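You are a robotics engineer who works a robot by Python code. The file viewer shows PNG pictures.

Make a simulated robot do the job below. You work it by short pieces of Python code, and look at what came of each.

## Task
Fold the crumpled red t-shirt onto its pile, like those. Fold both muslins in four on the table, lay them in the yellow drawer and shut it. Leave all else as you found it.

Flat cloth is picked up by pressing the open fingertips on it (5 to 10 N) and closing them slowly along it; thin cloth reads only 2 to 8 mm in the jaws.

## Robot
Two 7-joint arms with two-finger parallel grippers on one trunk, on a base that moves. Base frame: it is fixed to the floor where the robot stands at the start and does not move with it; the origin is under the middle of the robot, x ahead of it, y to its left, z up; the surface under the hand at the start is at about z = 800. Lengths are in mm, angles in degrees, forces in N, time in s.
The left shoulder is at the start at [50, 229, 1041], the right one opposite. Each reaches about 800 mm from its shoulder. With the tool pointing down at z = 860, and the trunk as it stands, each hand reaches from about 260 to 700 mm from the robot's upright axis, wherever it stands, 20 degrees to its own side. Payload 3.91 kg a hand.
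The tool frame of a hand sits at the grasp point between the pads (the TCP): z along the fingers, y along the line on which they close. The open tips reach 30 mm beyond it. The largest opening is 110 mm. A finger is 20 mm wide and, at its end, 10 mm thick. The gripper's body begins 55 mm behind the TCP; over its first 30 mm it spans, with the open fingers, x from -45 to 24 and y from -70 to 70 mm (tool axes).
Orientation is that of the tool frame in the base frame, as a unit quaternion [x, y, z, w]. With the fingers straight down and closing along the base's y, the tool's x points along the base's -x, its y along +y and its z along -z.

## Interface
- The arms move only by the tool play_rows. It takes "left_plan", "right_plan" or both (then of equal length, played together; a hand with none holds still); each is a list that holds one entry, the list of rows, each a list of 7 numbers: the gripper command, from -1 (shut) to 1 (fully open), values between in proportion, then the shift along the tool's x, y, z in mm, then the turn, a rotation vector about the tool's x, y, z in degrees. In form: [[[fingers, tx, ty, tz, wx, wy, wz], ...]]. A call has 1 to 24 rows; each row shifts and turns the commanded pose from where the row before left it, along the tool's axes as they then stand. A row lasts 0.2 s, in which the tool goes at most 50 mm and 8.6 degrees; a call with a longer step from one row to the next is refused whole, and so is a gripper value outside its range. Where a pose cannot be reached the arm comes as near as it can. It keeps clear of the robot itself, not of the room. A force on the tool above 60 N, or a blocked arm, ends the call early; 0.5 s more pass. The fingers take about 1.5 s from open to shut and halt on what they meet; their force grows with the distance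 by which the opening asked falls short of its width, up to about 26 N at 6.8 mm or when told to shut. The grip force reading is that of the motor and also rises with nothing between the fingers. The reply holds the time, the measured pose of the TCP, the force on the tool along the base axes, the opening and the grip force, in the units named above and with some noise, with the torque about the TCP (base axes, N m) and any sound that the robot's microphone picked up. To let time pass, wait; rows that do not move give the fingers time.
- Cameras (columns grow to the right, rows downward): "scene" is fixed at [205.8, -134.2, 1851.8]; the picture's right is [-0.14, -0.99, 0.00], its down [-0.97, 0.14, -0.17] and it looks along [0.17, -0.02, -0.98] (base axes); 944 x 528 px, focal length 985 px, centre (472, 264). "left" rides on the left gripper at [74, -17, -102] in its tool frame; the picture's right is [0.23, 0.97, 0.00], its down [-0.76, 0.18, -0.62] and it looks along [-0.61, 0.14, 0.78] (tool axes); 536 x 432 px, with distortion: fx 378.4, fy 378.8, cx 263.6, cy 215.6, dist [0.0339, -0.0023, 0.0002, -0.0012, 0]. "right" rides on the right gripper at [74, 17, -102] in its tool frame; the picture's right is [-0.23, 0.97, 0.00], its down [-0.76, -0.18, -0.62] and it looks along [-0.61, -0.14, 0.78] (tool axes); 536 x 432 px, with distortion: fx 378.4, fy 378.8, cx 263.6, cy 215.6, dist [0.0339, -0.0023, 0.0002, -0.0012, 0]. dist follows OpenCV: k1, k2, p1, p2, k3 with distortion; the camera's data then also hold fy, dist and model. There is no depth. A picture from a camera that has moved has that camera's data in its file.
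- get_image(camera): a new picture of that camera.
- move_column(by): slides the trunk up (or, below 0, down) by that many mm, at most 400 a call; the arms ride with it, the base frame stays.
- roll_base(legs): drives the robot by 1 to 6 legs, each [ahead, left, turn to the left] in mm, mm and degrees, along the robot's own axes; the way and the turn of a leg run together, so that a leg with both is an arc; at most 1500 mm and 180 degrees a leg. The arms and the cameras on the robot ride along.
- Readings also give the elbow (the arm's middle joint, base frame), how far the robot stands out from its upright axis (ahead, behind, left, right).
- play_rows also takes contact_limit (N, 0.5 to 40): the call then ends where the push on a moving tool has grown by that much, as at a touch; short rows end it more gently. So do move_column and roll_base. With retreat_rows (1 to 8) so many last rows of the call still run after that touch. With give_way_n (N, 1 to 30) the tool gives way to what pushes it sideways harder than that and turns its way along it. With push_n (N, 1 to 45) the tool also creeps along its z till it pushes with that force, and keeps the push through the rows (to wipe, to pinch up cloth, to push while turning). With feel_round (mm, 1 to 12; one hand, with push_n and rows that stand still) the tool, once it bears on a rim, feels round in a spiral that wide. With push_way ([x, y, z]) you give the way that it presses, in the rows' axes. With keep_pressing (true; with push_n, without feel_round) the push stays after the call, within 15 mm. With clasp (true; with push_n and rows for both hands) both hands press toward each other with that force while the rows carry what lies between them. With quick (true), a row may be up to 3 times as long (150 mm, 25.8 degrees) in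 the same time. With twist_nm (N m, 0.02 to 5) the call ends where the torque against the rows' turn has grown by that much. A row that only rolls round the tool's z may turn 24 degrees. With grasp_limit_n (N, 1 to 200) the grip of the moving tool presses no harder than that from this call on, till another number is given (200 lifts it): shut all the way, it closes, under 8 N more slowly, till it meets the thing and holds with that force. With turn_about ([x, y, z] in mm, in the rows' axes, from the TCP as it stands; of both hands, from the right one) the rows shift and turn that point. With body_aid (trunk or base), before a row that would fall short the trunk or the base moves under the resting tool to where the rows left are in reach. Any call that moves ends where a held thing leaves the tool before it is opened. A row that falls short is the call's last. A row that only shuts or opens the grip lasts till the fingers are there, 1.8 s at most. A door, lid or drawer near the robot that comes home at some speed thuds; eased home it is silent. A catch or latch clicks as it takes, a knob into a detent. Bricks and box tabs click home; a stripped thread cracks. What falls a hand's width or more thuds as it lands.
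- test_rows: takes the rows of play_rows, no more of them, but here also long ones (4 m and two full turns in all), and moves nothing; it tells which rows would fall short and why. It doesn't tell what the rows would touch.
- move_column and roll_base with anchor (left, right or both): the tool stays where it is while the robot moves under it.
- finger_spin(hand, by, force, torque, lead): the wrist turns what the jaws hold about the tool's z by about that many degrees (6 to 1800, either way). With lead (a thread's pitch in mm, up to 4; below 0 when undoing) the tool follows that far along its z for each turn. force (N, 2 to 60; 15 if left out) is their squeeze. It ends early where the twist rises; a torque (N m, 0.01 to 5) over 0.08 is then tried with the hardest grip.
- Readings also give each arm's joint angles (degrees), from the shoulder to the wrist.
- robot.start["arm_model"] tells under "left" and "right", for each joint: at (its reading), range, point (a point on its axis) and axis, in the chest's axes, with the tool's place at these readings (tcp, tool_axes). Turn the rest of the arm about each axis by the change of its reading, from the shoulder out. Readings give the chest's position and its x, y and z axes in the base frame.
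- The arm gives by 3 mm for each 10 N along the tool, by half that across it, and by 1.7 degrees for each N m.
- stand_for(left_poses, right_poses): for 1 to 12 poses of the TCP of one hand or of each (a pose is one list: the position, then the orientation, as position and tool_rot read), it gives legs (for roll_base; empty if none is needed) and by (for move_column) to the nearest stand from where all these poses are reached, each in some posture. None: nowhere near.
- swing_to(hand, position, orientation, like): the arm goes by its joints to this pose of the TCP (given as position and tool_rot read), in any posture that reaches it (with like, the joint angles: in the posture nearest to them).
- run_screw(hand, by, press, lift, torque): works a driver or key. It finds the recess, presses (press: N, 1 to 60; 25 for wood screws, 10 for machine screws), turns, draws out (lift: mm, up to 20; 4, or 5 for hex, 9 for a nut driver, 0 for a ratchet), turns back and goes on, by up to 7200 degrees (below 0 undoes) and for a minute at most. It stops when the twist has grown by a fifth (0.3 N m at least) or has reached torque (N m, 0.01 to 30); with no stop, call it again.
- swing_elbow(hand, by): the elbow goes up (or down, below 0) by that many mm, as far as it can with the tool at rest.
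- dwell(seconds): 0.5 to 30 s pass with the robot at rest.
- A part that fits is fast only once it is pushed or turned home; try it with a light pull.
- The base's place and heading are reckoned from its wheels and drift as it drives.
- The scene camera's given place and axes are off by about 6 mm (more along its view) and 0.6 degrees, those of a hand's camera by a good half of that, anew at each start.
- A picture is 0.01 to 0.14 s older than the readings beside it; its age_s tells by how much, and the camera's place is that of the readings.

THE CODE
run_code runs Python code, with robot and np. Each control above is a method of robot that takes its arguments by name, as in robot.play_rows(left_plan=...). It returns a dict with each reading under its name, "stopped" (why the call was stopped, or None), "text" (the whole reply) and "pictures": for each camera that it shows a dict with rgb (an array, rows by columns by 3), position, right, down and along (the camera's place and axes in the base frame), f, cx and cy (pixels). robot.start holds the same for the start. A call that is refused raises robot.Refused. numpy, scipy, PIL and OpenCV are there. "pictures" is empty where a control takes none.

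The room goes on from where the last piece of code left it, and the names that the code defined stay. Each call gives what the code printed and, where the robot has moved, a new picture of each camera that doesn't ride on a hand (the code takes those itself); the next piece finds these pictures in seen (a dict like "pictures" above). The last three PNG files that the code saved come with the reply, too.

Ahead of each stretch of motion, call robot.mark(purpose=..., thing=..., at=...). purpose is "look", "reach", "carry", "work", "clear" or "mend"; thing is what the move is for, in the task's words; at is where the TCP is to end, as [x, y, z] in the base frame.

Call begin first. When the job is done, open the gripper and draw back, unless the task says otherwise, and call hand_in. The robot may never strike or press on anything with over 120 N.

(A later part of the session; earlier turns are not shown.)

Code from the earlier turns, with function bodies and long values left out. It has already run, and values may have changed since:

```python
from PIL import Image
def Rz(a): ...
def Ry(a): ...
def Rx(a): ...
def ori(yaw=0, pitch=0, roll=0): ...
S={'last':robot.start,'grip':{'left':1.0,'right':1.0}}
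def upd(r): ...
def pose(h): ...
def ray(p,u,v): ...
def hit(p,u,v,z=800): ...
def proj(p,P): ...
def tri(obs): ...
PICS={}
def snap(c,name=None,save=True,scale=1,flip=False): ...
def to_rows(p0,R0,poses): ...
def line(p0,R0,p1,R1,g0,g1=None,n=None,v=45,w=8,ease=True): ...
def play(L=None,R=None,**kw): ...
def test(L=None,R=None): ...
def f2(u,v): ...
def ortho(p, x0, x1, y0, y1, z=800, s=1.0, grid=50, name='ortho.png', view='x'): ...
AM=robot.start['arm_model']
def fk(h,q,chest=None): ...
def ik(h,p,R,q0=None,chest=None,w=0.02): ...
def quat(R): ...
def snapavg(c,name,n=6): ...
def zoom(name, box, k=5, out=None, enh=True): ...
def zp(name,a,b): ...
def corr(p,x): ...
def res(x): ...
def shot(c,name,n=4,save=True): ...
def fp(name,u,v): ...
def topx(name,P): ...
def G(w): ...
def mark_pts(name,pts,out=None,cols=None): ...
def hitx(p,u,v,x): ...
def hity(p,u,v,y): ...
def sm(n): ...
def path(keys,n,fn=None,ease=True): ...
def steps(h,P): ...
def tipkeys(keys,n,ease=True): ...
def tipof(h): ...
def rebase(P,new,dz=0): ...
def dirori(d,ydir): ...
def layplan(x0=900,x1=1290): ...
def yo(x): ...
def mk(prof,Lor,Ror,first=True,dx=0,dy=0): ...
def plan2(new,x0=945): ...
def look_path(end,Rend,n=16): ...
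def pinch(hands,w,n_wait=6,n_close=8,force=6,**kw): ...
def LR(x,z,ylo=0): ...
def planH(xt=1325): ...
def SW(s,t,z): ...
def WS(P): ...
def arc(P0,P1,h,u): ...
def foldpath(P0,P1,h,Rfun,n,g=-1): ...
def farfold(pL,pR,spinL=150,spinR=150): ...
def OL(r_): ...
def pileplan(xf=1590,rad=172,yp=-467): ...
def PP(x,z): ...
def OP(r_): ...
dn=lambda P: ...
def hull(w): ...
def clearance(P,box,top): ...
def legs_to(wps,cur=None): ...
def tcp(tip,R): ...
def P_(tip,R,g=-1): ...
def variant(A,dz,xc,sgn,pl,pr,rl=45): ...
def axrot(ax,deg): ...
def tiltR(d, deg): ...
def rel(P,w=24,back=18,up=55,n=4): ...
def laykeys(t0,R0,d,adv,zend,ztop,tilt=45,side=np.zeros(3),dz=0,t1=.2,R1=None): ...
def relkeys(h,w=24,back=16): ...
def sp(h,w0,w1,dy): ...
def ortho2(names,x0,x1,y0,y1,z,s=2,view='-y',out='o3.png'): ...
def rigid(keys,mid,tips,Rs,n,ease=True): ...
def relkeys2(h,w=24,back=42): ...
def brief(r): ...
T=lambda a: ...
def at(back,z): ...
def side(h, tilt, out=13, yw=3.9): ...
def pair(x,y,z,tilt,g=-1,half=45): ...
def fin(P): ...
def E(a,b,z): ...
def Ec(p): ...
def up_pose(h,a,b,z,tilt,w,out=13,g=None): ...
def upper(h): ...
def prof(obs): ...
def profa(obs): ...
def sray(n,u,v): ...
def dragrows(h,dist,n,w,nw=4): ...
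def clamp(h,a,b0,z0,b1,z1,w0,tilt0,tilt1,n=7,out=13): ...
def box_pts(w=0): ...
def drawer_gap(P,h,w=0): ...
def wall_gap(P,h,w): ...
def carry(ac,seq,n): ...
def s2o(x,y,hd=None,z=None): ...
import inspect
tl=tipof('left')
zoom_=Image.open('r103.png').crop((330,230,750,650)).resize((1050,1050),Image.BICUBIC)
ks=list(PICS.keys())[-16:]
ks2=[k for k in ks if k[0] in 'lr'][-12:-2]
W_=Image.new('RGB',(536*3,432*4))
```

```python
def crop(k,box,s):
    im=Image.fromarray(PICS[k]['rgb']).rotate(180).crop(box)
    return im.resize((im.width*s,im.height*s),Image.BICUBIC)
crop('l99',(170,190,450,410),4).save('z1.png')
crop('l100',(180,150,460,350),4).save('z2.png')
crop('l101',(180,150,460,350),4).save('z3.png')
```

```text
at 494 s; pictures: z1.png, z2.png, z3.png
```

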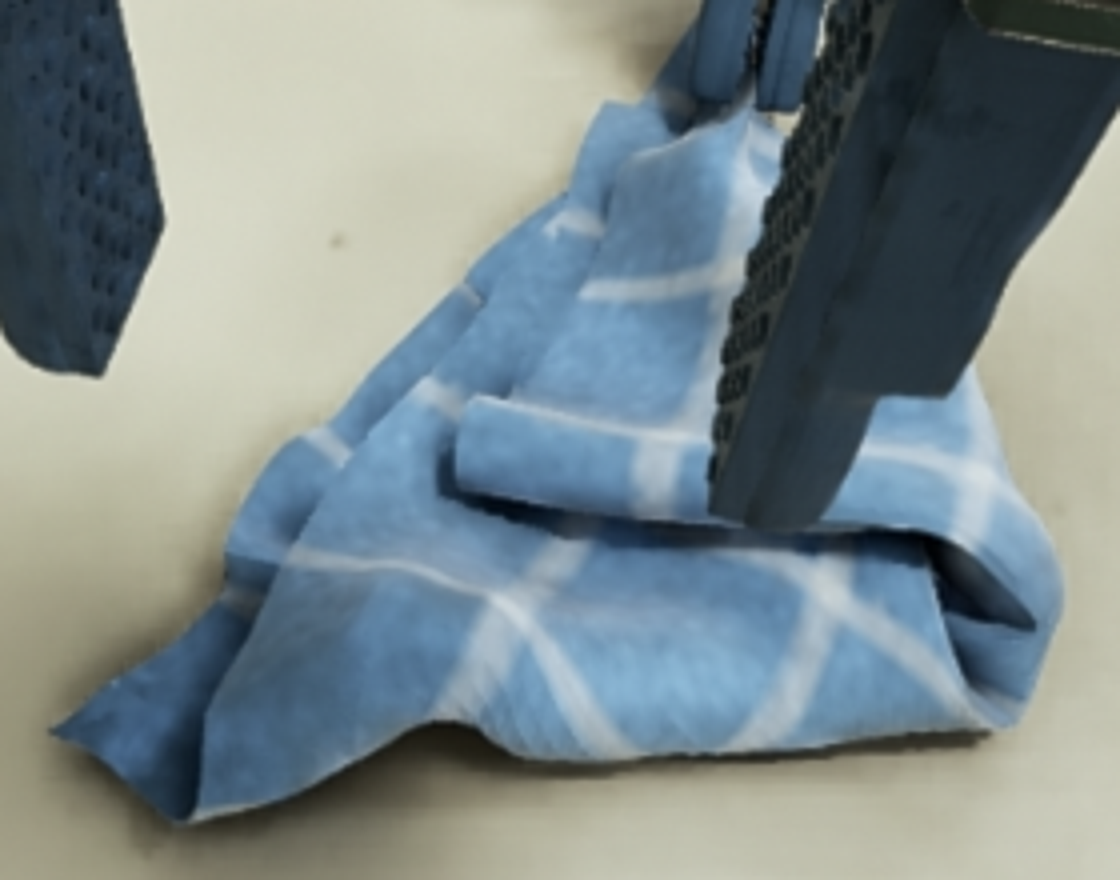

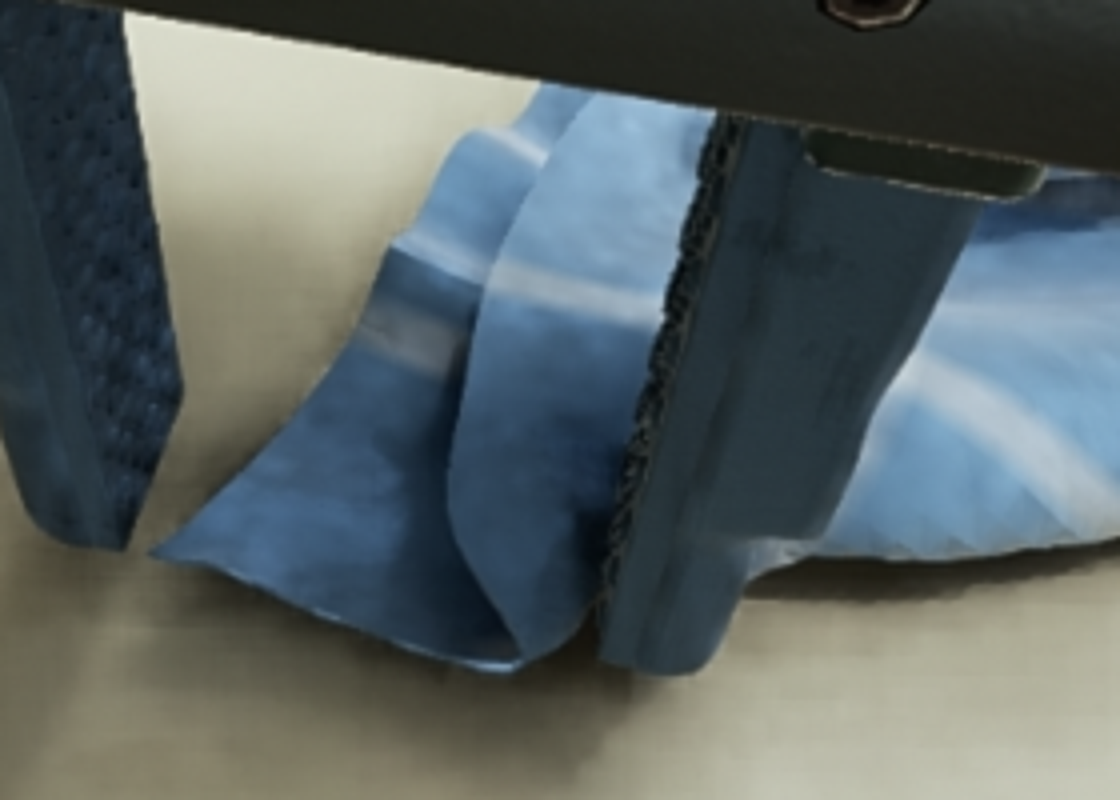

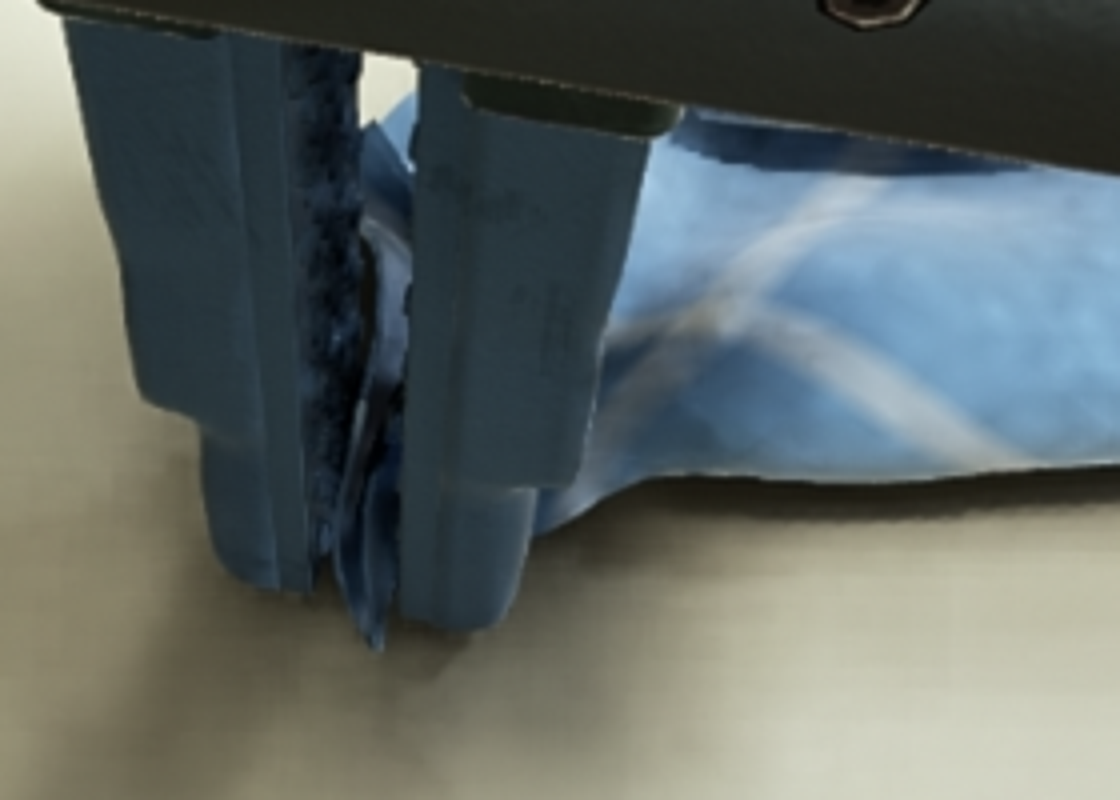

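```python
print([(j['range']) for j in AM['left']['joints']] if 'joints' in AM['left'] else AM['left'])
tl=tipof('left');tr=tipof('right');RL0=pose('left')[1];RR0=pose('right')[1]
Brel=np.array([1050,-599,1005.])-tl
def cand(dy,ty,tx,lp,rp,back=85):
    tl2=np.array([tx,ty,1160.]);W=Rz(dy)
    B2=tl2+W@Brel;fd=W@np.array([0.15,0.99,0]);yw=np.degrees(np.arctan2(fd[1],fd[0]))
    Rr=ori(yw,rp)
    L=tipkeys([(0,tl,RL0,-1),(1,tl2,ori(182+dy,lp),-1)],14)
    R=tipkeys([(0,tr,RR0,G(70)),(1,B2-back*Rr[:,2],Rr,G(50))],14)
    R2=tipkeys([(0,B2-back*Rr[:,2],Rr,G(50)),(1,B2+15*Rr[:,2],Rr,G(30))],5)
    return L,R,R2,yw,B2
for a_ in [(-50,-520,1083,25,60),(-60,-520,1083,20,60),(-70,-500,1083,15,62),(-50,-480,1083,25,60)]:
    L,R,R2,yw,B2=cand(*a_)
    print(a_,round(yw),np.round(B2));print(test(L+[L[-1]]*5,R+R2))
```

```text
{'at': [100.49, 9.83, -86.55, 78.48, 99.23, -97.22, 69.21], 'range': [[-66.0, 170.0], [-23.0, 147.0], [-147.0, 147.0], [2.0, 144.0], [-164.0, 164.0], [-115.0, 115.0], [-172.0, 172.0]], 'point': [[50.0, 164.6, 0.0], [50.0, 229.0, 0.0], [140.1, 244.9, 16.7], [353.5, 262.2, 57.4], [405.1, 180.3, 72.5], [475.9, -9.4, 97.8], [475.8, -9.3, 42.8]], 'axis': [[0.0, -1.0, 0.0], [-0.1821, 0.0, 0.9833], [-0.9689, -0.1707, -0.1794], [0.1919, -0.0593, -0.9796], [-0.3469, 0.9297, -0.1242], [-0.937, -0.3494, 0.0013], [0.0018, -0.001, 1.0]], 'slides': [False, False, False, False, False, False, False], 'tcp': [475.6, -9.2, -92.2], 'tool_axes': [[-1.0, 0.0058, 0.0018], [0.0058, 1.0, 0.001], [-0.0018, 0.001, -1.0]]}
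(-50, -520, 1083, 25, 60) 31 [1056. -500.  982.]
every row is in reach
(-60, -520, 1083, 20, 60) 21 [1059. -495.  982.]
every row is in reach
(-70, -500, 1083, 15, 62) 11 [1064. -472.  982.]
every row is in reach
(-50, -480, 1083, 25, 60) 31 [1056. -460.  982.]
every row is in reach
at 494 s; pictures: scene
```

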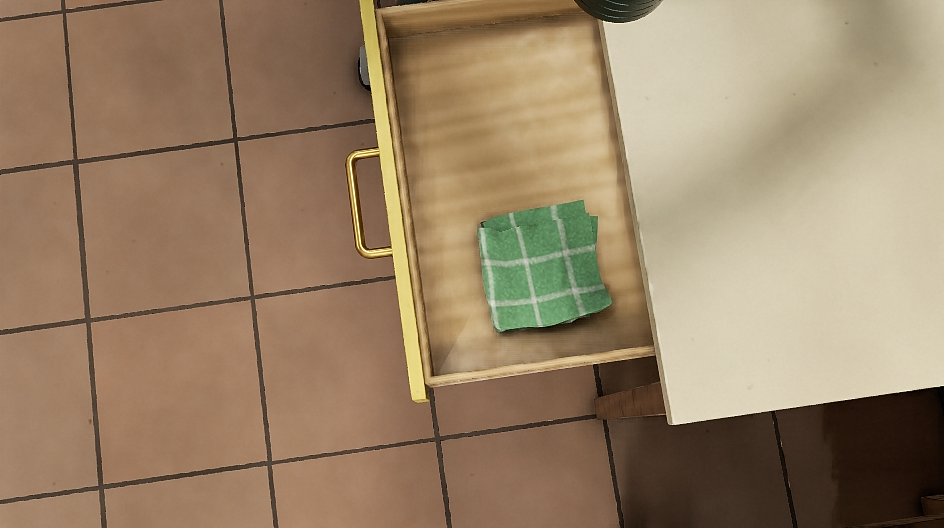

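```python
L,R,R2,yw,B2=cand(-60,-520,1083,25,60,back=115)
print(steps('left',L),steps('right',R))
robot.mark(purpose='mend',thing='blue muslin (second corner)',at=[float(v) for v in R[-1][0]])
r=play(L,R);brief(r)
r=upd(robot.dwell(seconds=1.0))
shot('left','l104');shot('right','r104')
```

```text
(np.float64(5.5), np.float64(4.8)) (np.float64(9.4), np.float64(2.1))
t=497.3 stopped=None
 left: p=[1089.8, -531.4, 1186.4] F=[0.0, 0.1, 0.1] w=2.1 gf=25.5 J=[103.4, 13.6, -78.8, 69.9, 124.5, -107.9, -85.4]
 right: p=[943.0, -540.3, 1054.1] F=[0.4, -0.2, -0.1] w=51.0 gf=0.1 J=[68.9, 53.5, -68.3, 95.9, 134.7, -73.5, -73.0]
 base=[1041.3, -93.9, -85.0] chest=[1040.3, -96.0, 1188.8] {'stops so far': 1}
at 499 s; pictures: scene, l104.png, r104.png
```

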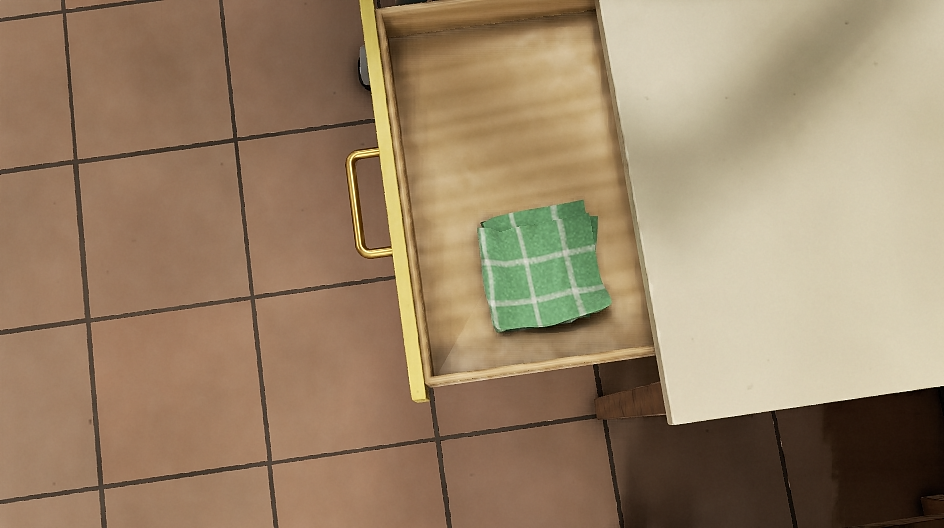

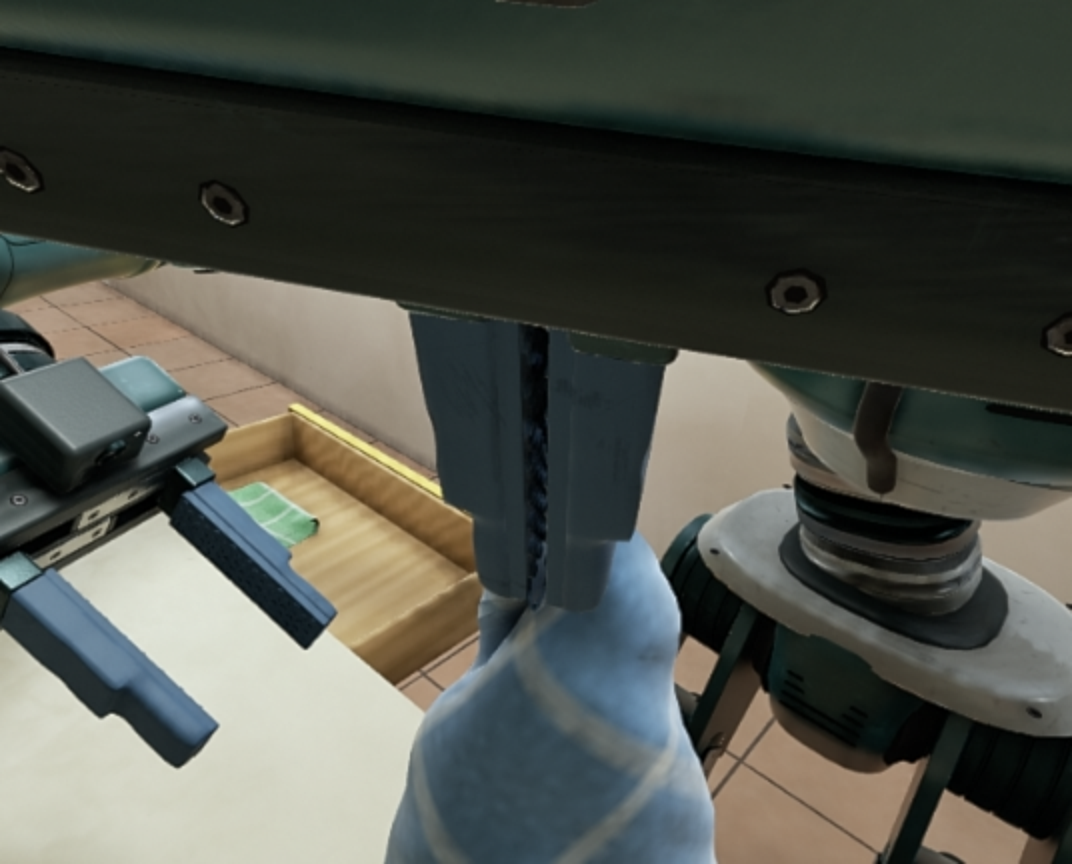

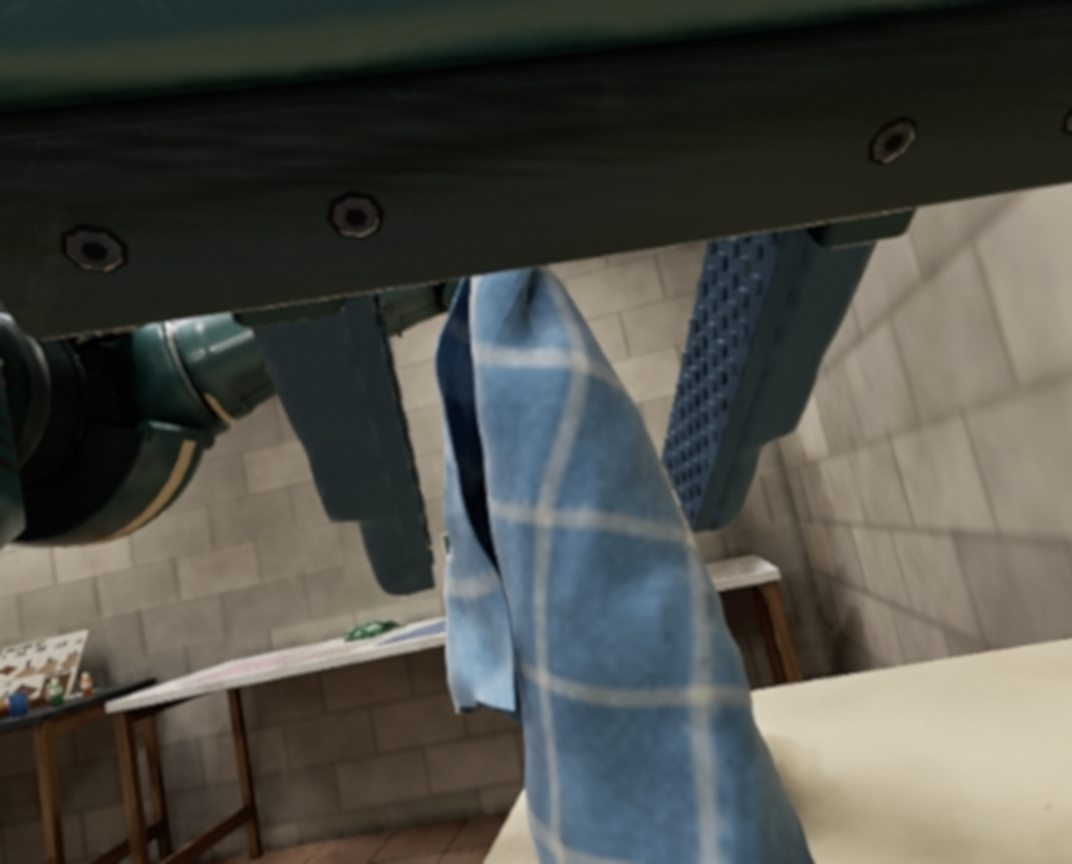

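```python
Image.open('r104.png').crop((380,480,700,800)).resize((1120,1120),Image.BICUBIC).save('z.png')
tl1=np.array([1083.15,-590.963,1183.137]);tl2=tipof('left');W=Rz(-60)
def moved(p):
    q=dict(p);q['position']=tl2+W@(p['position']-tl1)
    for k in('right','down','along'):q[k]=W@p[k]
    return q
PICS['r103m']=moved(PICS['r103'])
for nm,a_,b_ in [('B',(543,381),(516,711)),('fold',(358,432),(456,712)),('X1',(578,343),(543,682)),('X2',(578,462),(553,855))]:
    print(nm,tri([fp('r103m',*a_),fp('r104',*b_)]))
print(tl2,tipof('right'))
```

```text
B (array([1055.278, -484.849,  983.456]), [np.float64(0.5899421071494745), np.float64(0.589942107149617)])
fold (array([1119.848, -436.797,  974.384]), [np.float64(1.4696567805664253), np.float64(1.469656780566258)])
X1 (array([1042.041, -499.646,  995.109]), [np.float64(1.057375606789501), np.float64(1.057375606789293)])
X2 (array([1046.981, -490.841,  944.207]), [np.float64(0.1902406338883058), np.float64(0.19024063388815027)])
[1083.299 -520.55  1159.41 ] [ 967.088 -531.135 1039.452]
at 499 s; pictures: z.png
```

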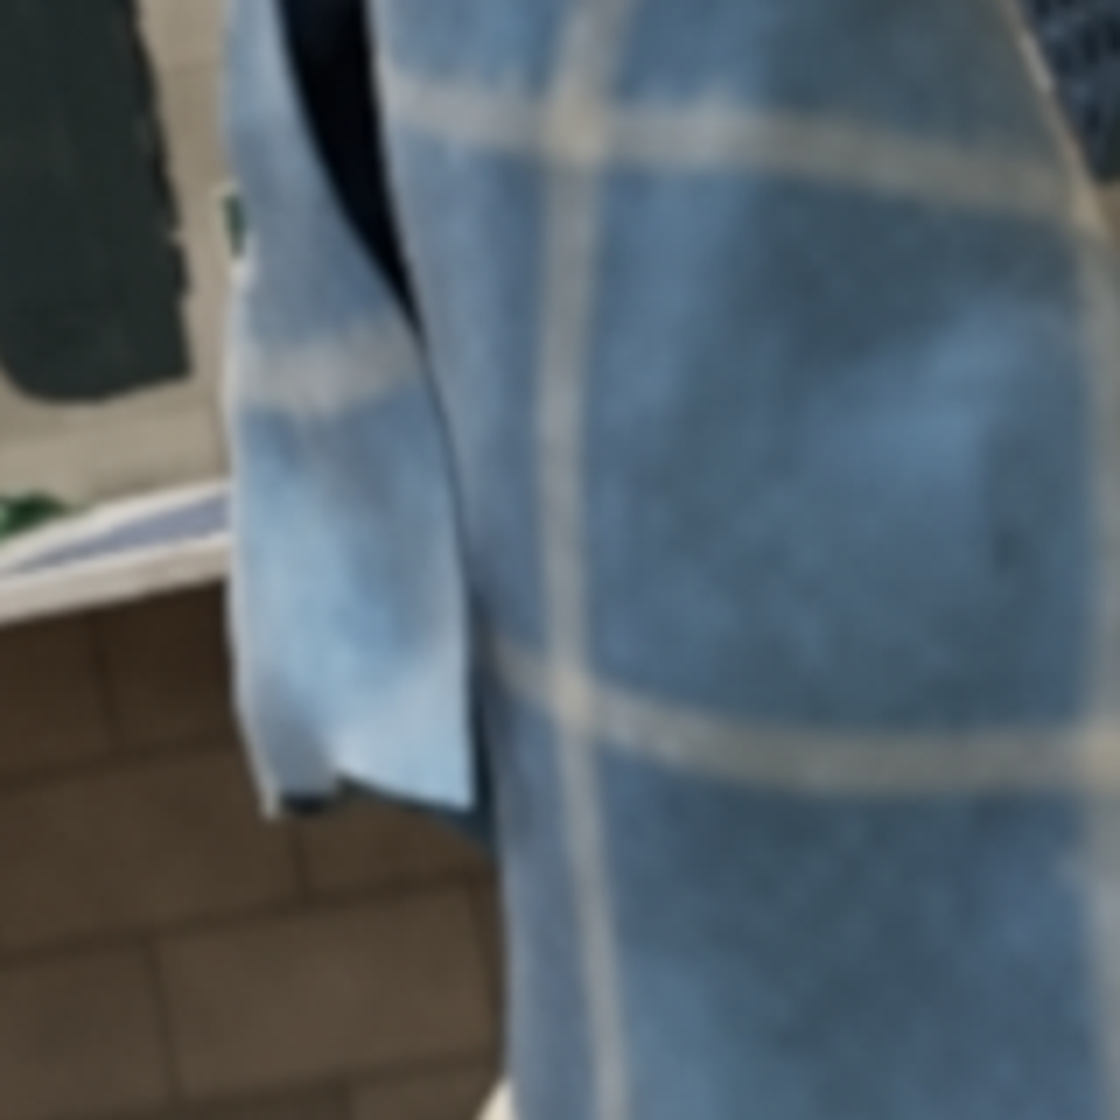

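```python
Image.open('r104.png').crop((380,250,700,600)).resize((960,1050),Image.BICUBIC).point(lambda v:int(255*(v/255)**0.6)).save('z.png')
def onray(nm,uv,X,d_):
    o,d=ray(*fp(nm,*uv));b=(X-o)@d;c=np.linalg.norm(X-o)**2-b*b
    h=np.sqrt(max(d_*d_-c,0));return o+d*(b-h),o+d*(b+h),np.sqrt(c)
X1=np.array([1042,-499.6,995.1])
print(onray('r104',(545,519),X1,48))
print(onray('r104',(580,358),tl2,72))
o=PICS['r104']['position'];print(o)
for uv in [(465,280),(437,345),(447,430),(470,520),(495,570),(505,620),(472,280),(476,400),(490,520)]:
    o,d=ray(*fp('r104',*uv));print(uv,round(np.degrees(np.arctan2(d[1],d[0])),1),[np.round(o+d*(x-o[0])/d[0]) for x in (1060,1075,1090)])
for v_ in (570,590,610,640):
    print(tri([fp('r103m',495,275),fp('r104',{570:495,590:501,610:505,640:510}[v_],v_)]))
```

```text
(array([1035.234, -511.937, 1040.991]), array([1052.32 , -507.532, 1041.302]), np.float64(47.182055049033096))
(array([1061.673, -527.889, 1091.128]), array([1132.215, -516.278, 1106.751]), np.float64(62.010106706156584))
[ 817.437 -568.092 1037.037]
(465, 280) 16.9 [array([1060., -494., 1128.]), array([1075., -490., 1133.]), array([1090., -485., 1139.])]
(437, 345) 20.0 [array([1060., -480., 1108.]), array([1075., -475., 1112.]), array([1090., -469., 1117.])]
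(447, 430) 20.4 [array([1060., -478., 1078.]), array([1075., -472., 1081.]), array([1090., -467., 1083.])]
(470, 520) 20.0 [array([1060., -480., 1046.]), array([1075., -474., 1047.]), array([1090., -469., 1047.])]
(495, 570) 18.9 [array([1060., -485., 1028.]), array([1075., -480., 1028.]), array([1090., -475., 1027.])]
(505, 620) 18.8 [array([1060., -485., 1012.]), array([1075., -480., 1010.]), array([1090., -475., 1009.])]
(472, 280) 16.3 [array([1060., -497., 1127.]), array([1075., -493., 1132.]), array([1090., -488., 1138.])]
(476, 400) 17.8 [array([1060., -490., 1086.]), array([1075., -485., 1089.]), array([1090., -480., 1092.])]
(490, 520) 18.5 [array([1060., -487., 1045.]), array([1075., -482., 1045.]), array([1090., -477., 1046.])]
(array([1068.511, -482.302, 1029.302]), [np.float64(1.217784183504631), np.float64(1.2177841835043854)])
(array([1068.526, -482.914, 1025.812]), [np.float64(4.732261717968437), np.float64(4.732261717968342)])
(array([1068.068, -482.957, 1022.437]), [np.float64(8.123915556183734), np.float64(8.123915556184098)])
(array([1066.933, -482.788, 1017.535]), [np.float64(13.0777910872138), np.float64(13.077791087213711)])
at 499 s; pictures: z.png
```

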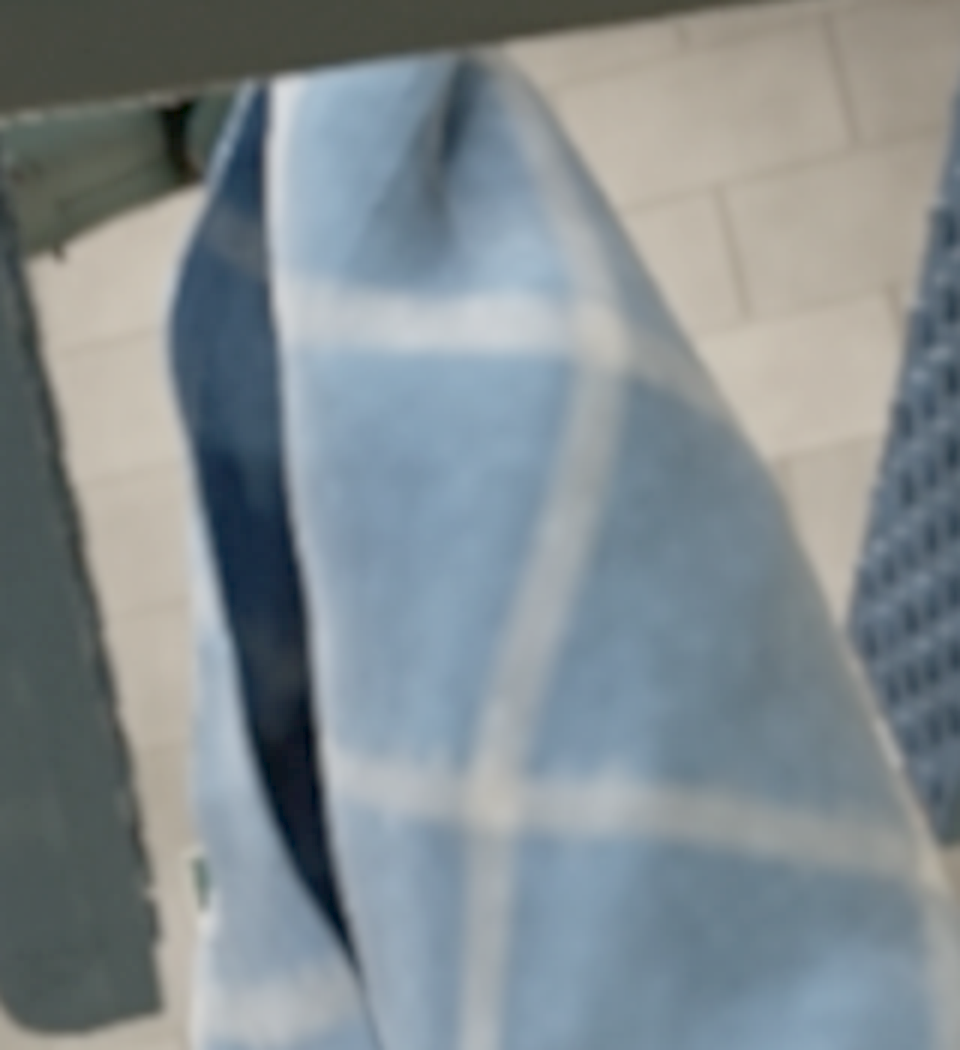

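```python
o=PICS['r104']['position']
yw=19.3;fd=np.array([np.cos(np.radians(yw)),np.sin(np.radians(yw)),0]);nl=np.array([-fd[1],fd[0],0])
def padline(x,z): 
    p=o+fd*(x-o[0])/fd[0];p[2]=z;return p
Rr=ori(yw,80);wo=30
pre=padline(1048,1060)+nl*wo/2
R=tipkeys([(0,tipof('right'),pose('right')[1],G(51)),(0.55,pre-fd*42+[0,0,0],ori(yw,74),G(wo)),(1,pre,Rr,G(wo))],7)
print(steps('right',R),test(None,R))
robot.mark(purpose='mend',thing='blue muslin (second corner)',at=[float(v) for v in R[-1][0]])
r=play(None,R);brief(r)
shot('left','l105');shot('right','r105')
```

```text
(np.float64(19.0), np.float64(4.7)) every row is in reach
t=500.4 stopped=None
 left: p=[1090.0, -531.4, 1186.6] F=[0.1, 0.1, 0.0] w=2.1 gf=26.2 J=[103.5, 13.6, -78.7, 69.9, 124.5, -107.9, -85.3]
 right: p=[1014.8, -482.7, 1065.6] F=[0.0, 0.0, 0.2] w=30.2 gf=0.1 J=[57.0, 51.7, -64.9, 108.1, 145.0, -55.1, -77.4]
 base=[1041.3, -93.9, -85.0] chest=[1040.3, -95.9, 1188.6] {'stops so far': 1}
at 501 s; pictures: scene, l105.png, r105.png
```

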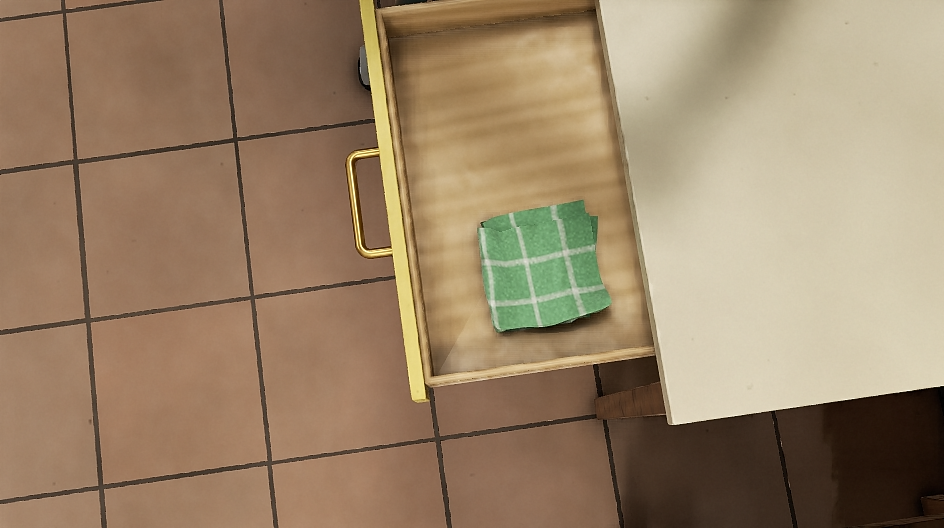

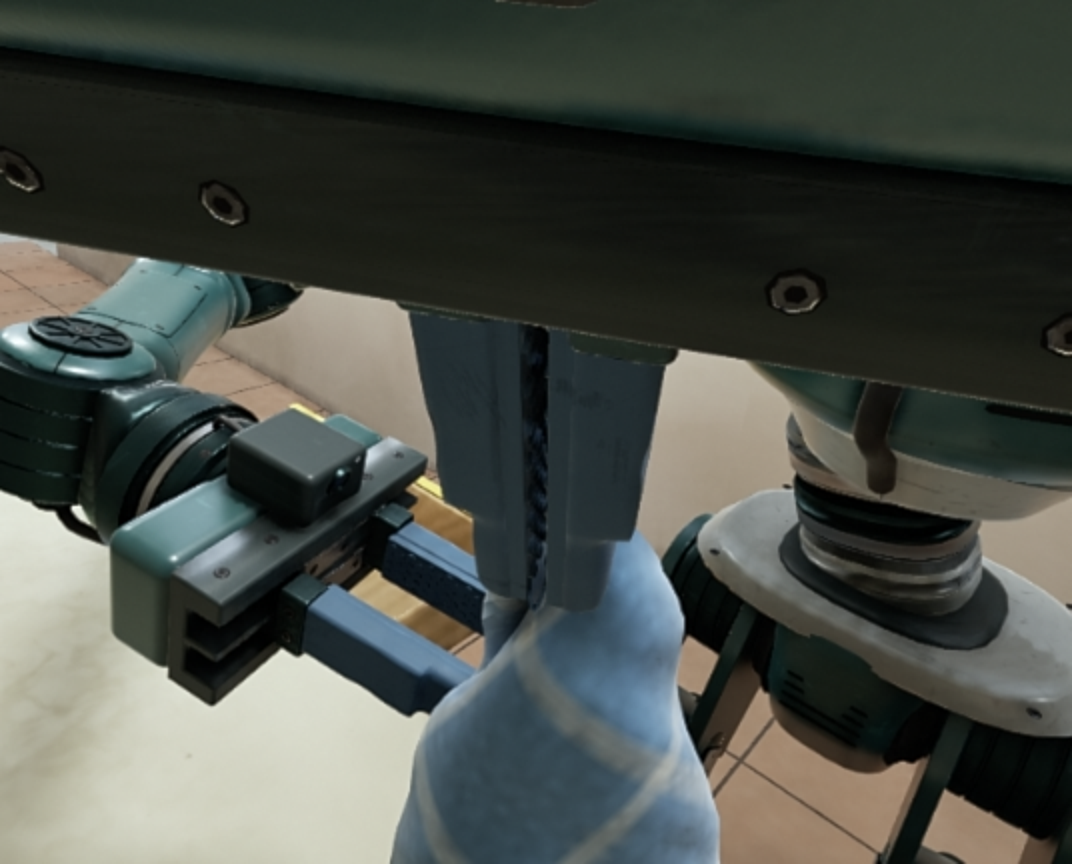

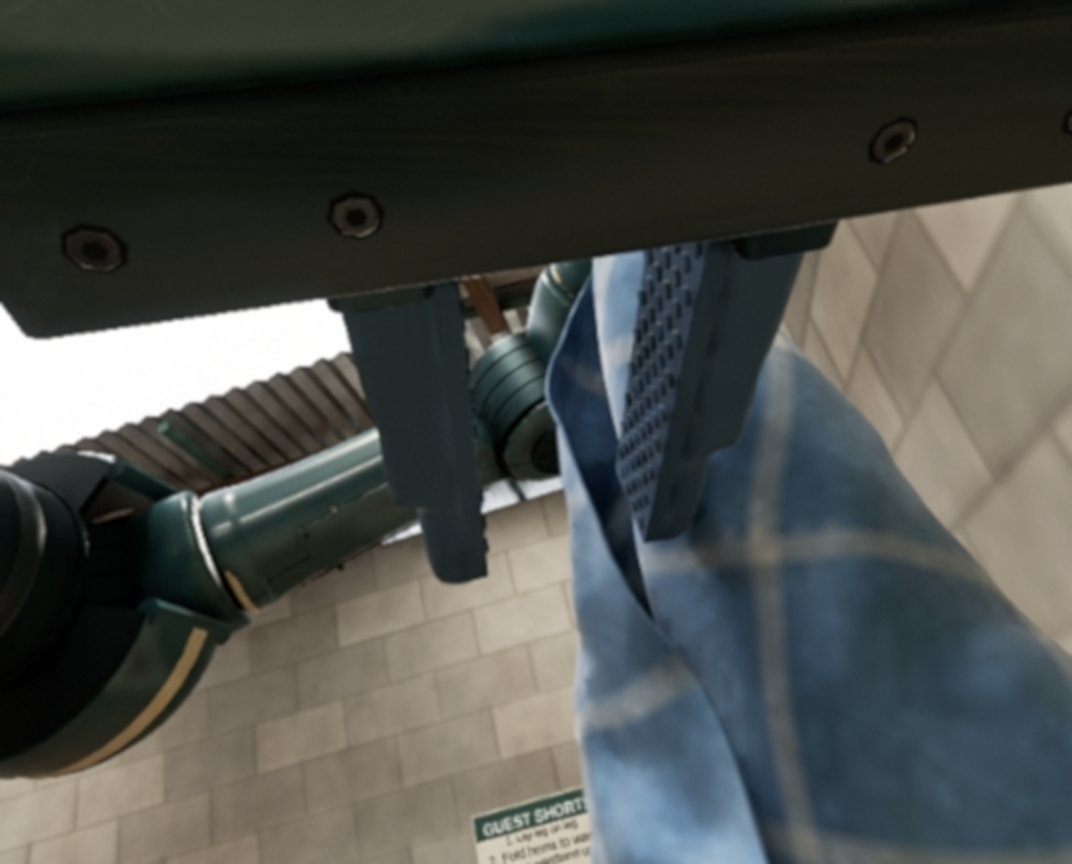

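```python
from PIL import ImageDraw
def pj(nm,X):
    u,v=proj(PICS[nm],np.array(X,float))[:2];return (535.5-u)*2,(431.5-v)*2
tp=tipof('right');Rn=pose('right')[1]
im=Image.open('r105.png').convert('RGB');dr=ImageDraw.Draw(im)
for s_ in (0,15,30,45,60):
    for yy,c in ((-15,'red'),(-25,'yellow'),(15,'lime')):
        a_=pj('r105',tp+Rn@[10,yy,s_]);b_=pj('r105',tp+Rn@[-10,yy,s_]);dr.line([a_,b_],fill=c,width=1)
    print(s_,np.round(pj('r105',tp+Rn@[0,-15,s_])))
im.crop((400,250,850,864)).resize((900,1228),Image.BICUBIC).save('z.png')
print('stripe end',tri([fp('r104',498,578),fp('r105',686,660)]))
print('X',tri([fp('r104',545,519),fp('r105',762,548)]))
print('bulge',tri([fp('r104',437,345),fp('r105',546,385)]))
for uv in [(565,440),(585,500),(610,555),(640,605)]:
    best=min([(tri([fp('r104',*q_),fp('r105',*uv)]),q_) for q_ in [(np.interp(v_,[345,430,480,520,570],[437,447,458,470,495]),v_) for v_ in range(345,571,5)]],key=lambda t_:t_[0][1][0])
    print(uv,best)
```

```text
Traceback (most recent call last):
  File "code184", line 8, in <module>
    a_=pj('r105',tp+Rn@[10,yy,s_]);b_=pj('r105',tp+Rn@[-10,yy,s_]);dr.line([a_,b_],fill=c,width=1)
  File "code184", line 3, in pj
    u,v=proj(PICS[nm],np.array(X,float))[:2];return (535.5-u)*2,(431.5-v)*2
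    ^^^
ValueError: not enough values to unpack (expected 2, got 1)
at 501 s; pictures: none, as the robot has not moved
```

```python
def pj(nm,X):
    u,v=np.ravel(proj(PICS[nm],np.array(X,float)))[:2];return (535.5-u)*2,(431.5-v)*2
tp=tipof('right');Rn=pose('right')[1]
im=Image.open('r105.png').convert('RGB');dr=ImageDraw.Draw(im)
for s_ in (0,15,30,45,60):
    for yy,c in ((-15,'red'),(-25,'yellow'),(15,'lime')):
        a_=pj('r105',tp+Rn@[10,yy,s_]);b_=pj('r105',tp+Rn@[-10,yy,s_]);dr.line([a_,b_],fill=c,width=1)
    print(s_,np.round(pj('r105',tp+Rn@[0,-15,s_])))
im.crop((400,250,850,864)).resize((900,1228),Image.BICUBIC).save('z.png')
print('stripe end',tri([fp('r104',498,578),fp('r105',686,660)]))
print('X',tri([fp('r104',545,519),fp('r105',762,548)]))
print('bulge',tri([fp('r104',437,345),fp('r105',546,385)]))
for uv in [(565,440),(585,500),(610,555),(640,605)]:
    best=min([(tri([fp('r104',*q_),fp('r105',*uv)]),q_) for q_ in [(np.interp(v_,[345,430,480,520,570],[437,447,458,470,495]),v_) for v_ in range(345,571,5)]],key=lambda t_:t_[0][1][0])
    print(uv,best)
print(tp)
```

```text
0 [623. 505.]
15 [617. 542.]
30 [612. 574.]
45 [608. 603.]
60 [604. 627.]
stripe end (array([1044.104, -490.727, 1026.902]), [np.float64(0.6613787860606887), np.float64(0.6613787860608512)])
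X (array([1041.359, -509.984, 1041.57 ]), [np.float64(0.5893740423825358), np.float64(0.5893740423825277)])
bulge (array([1082.547, -472.085, 1114.274]), [np.float64(0.3421541099727253), np.float64(0.34215410997238566)])
(565, 440) ((array([1066.733, -475.953, 1088.081]), [np.float64(0.03919289659763991), np.float64(0.03919289659763889)]), (np.float64(444.05882352941177), 405))
(585, 500) ((array([1061.074, -477.687, 1069.266]), [np.float64(0.04515199269905316), np.float64(0.04515199269888279)]), (np.float64(452.5), 455))
(610, 555) ((array([1054.62 , -480.907, 1053.093]), [np.float64(0.22203904504749047), np.float64(0.22203904504775845)]), (np.float64(464.0), 500))
(640, 605) ((array([1051.979, -484.285, 1040.828]), [np.float64(0.1264470357734032), np.float64(0.12644703577345)]), (np.float64(477.5), 535))
[1042.638 -472.867 1060.277]
at 501 s; pictures: z.png
```

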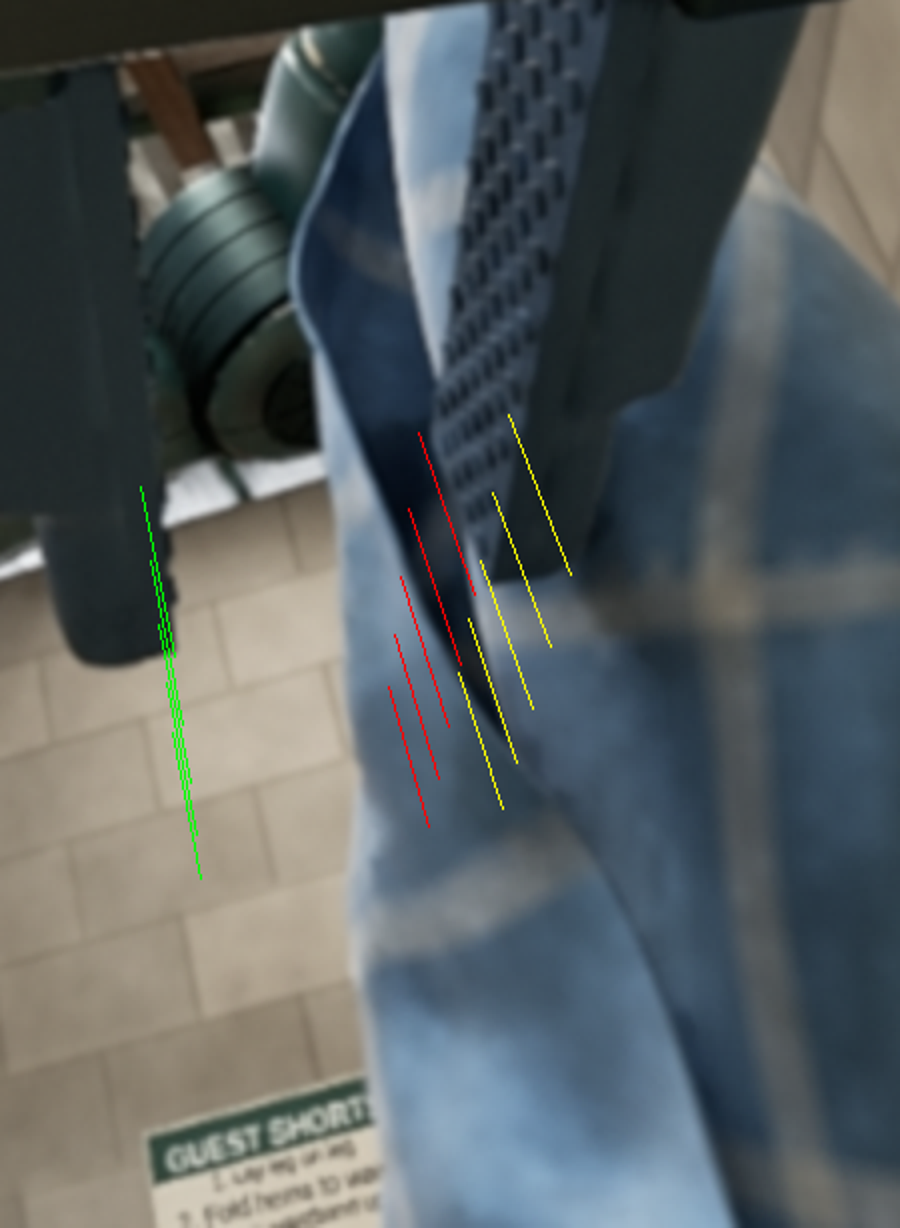

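```python
tp=tipof('right')
R=tipkeys([(0,tp,pose('right')[1],G(30)),(1,tp+fd*44-nl*1.5+[0,0,2],ori(20,80),G(30))],4)
robot.mark(purpose='mend',thing='blue muslin (second corner)',at=[float(v) for v in R[-1][0]])
r=play(None,R);brief(r)
shot('left','l106');shot('right','r106')
```

```text
t=502.1 stopped=None
 left: p=[1090.0, -531.5, 1186.5] F=[-0.1, 0.0, -0.2] w=2.1 gf=25.9 J=[103.5, 13.6, -78.7, 69.8, 124.6, -108.0, -85.3]
 right: p=[1056.5, -470.3, 1067.6] F=[-0.4, -0.1, 0.0] w=30.2 gf=0.0 J=[59.4, 46.5, -68.5, 109.6, 142.4, -48.9, -74.2]
 base=[1041.3, -93.9, -85.0] chest=[1040.4, -95.9, 1188.0] {'stops so far': 1}
at 503 s; pictures: scene, l106.png, r106.png
```

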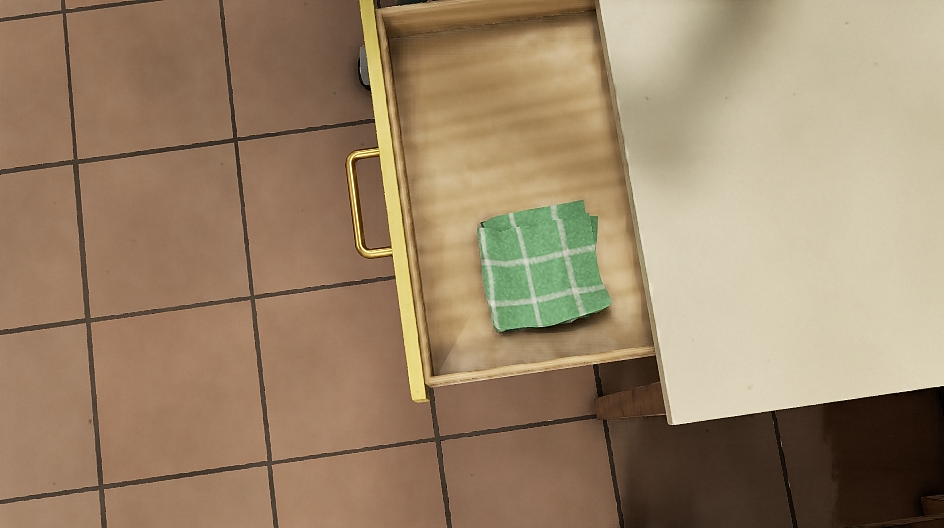

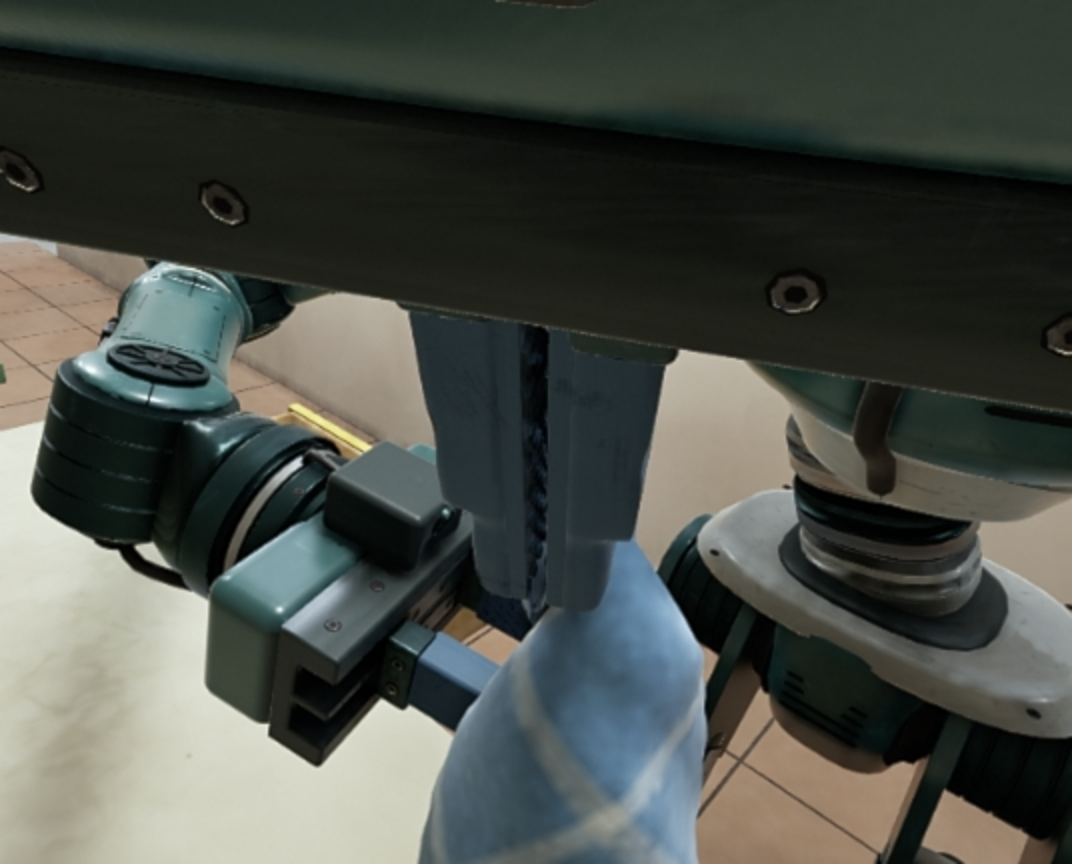

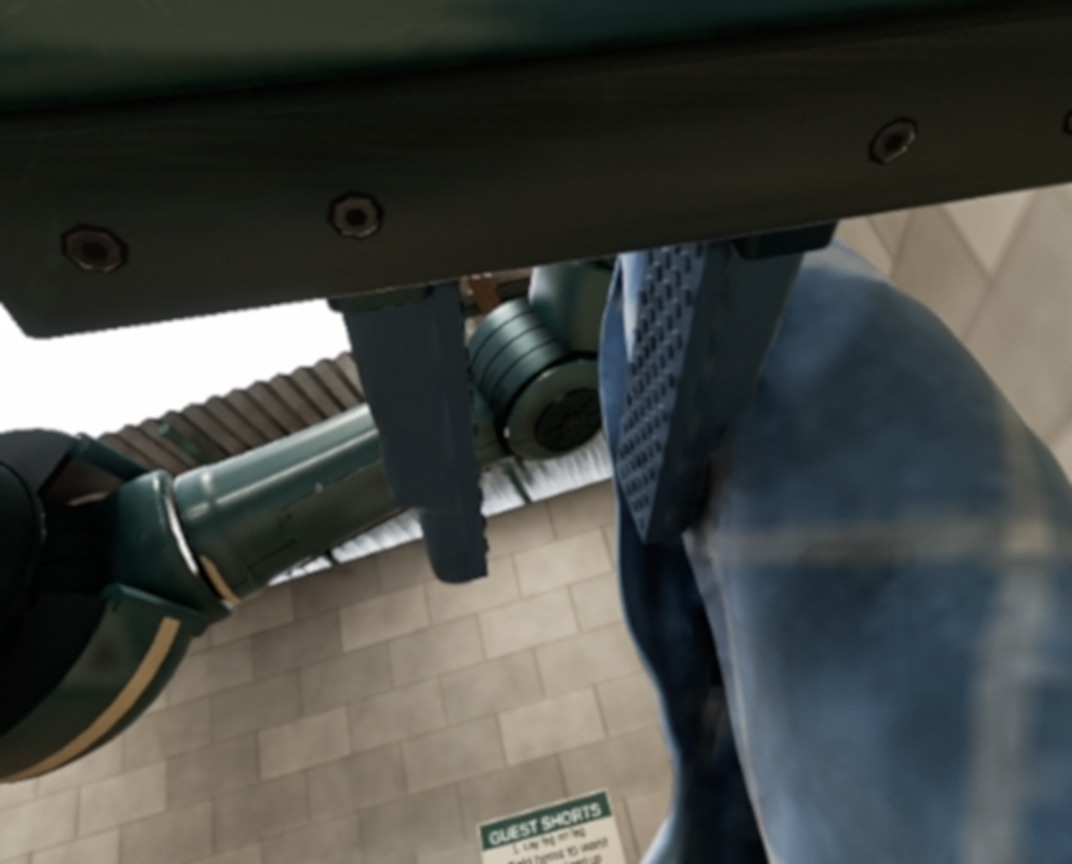

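```python
tp=tipof('right')
R=tipkeys([(0,tp,pose('right')[1],G(30)),(1,tp+[0,0,-66],ori(22,78),G(36))],6)
robot.mark(purpose='mend',thing='blue muslin (second corner)',at=[float(v) for v in R[-1][0]])
r=play(None,R);brief(r)
shot('left','l107');shot('right','r107')
```

```text
t=504.2 stopped=None
 left: p=[1090.0, -531.4, 1186.5] F=[0.0, 0.1, -0.1] w=2.1 gf=25.7 J=[103.4, 13.6, -78.7, 69.9, 124.5, -107.9, -85.3]
 right: p=[1057.5, -470.4, 1002.6] F=[0.0, 0.1, 0.7] w=36.1 gf=0.0 J=[54.4, 43.9, -71.3, 103.6, 140.0, -52.0, -82.1]
 base=[1041.3, -93.9, -85.0] chest=[1040.0, -95.9, 1188.5] {'stops so far': 1}
at 505 s; pictures: scene, l107.png, r107.png
```

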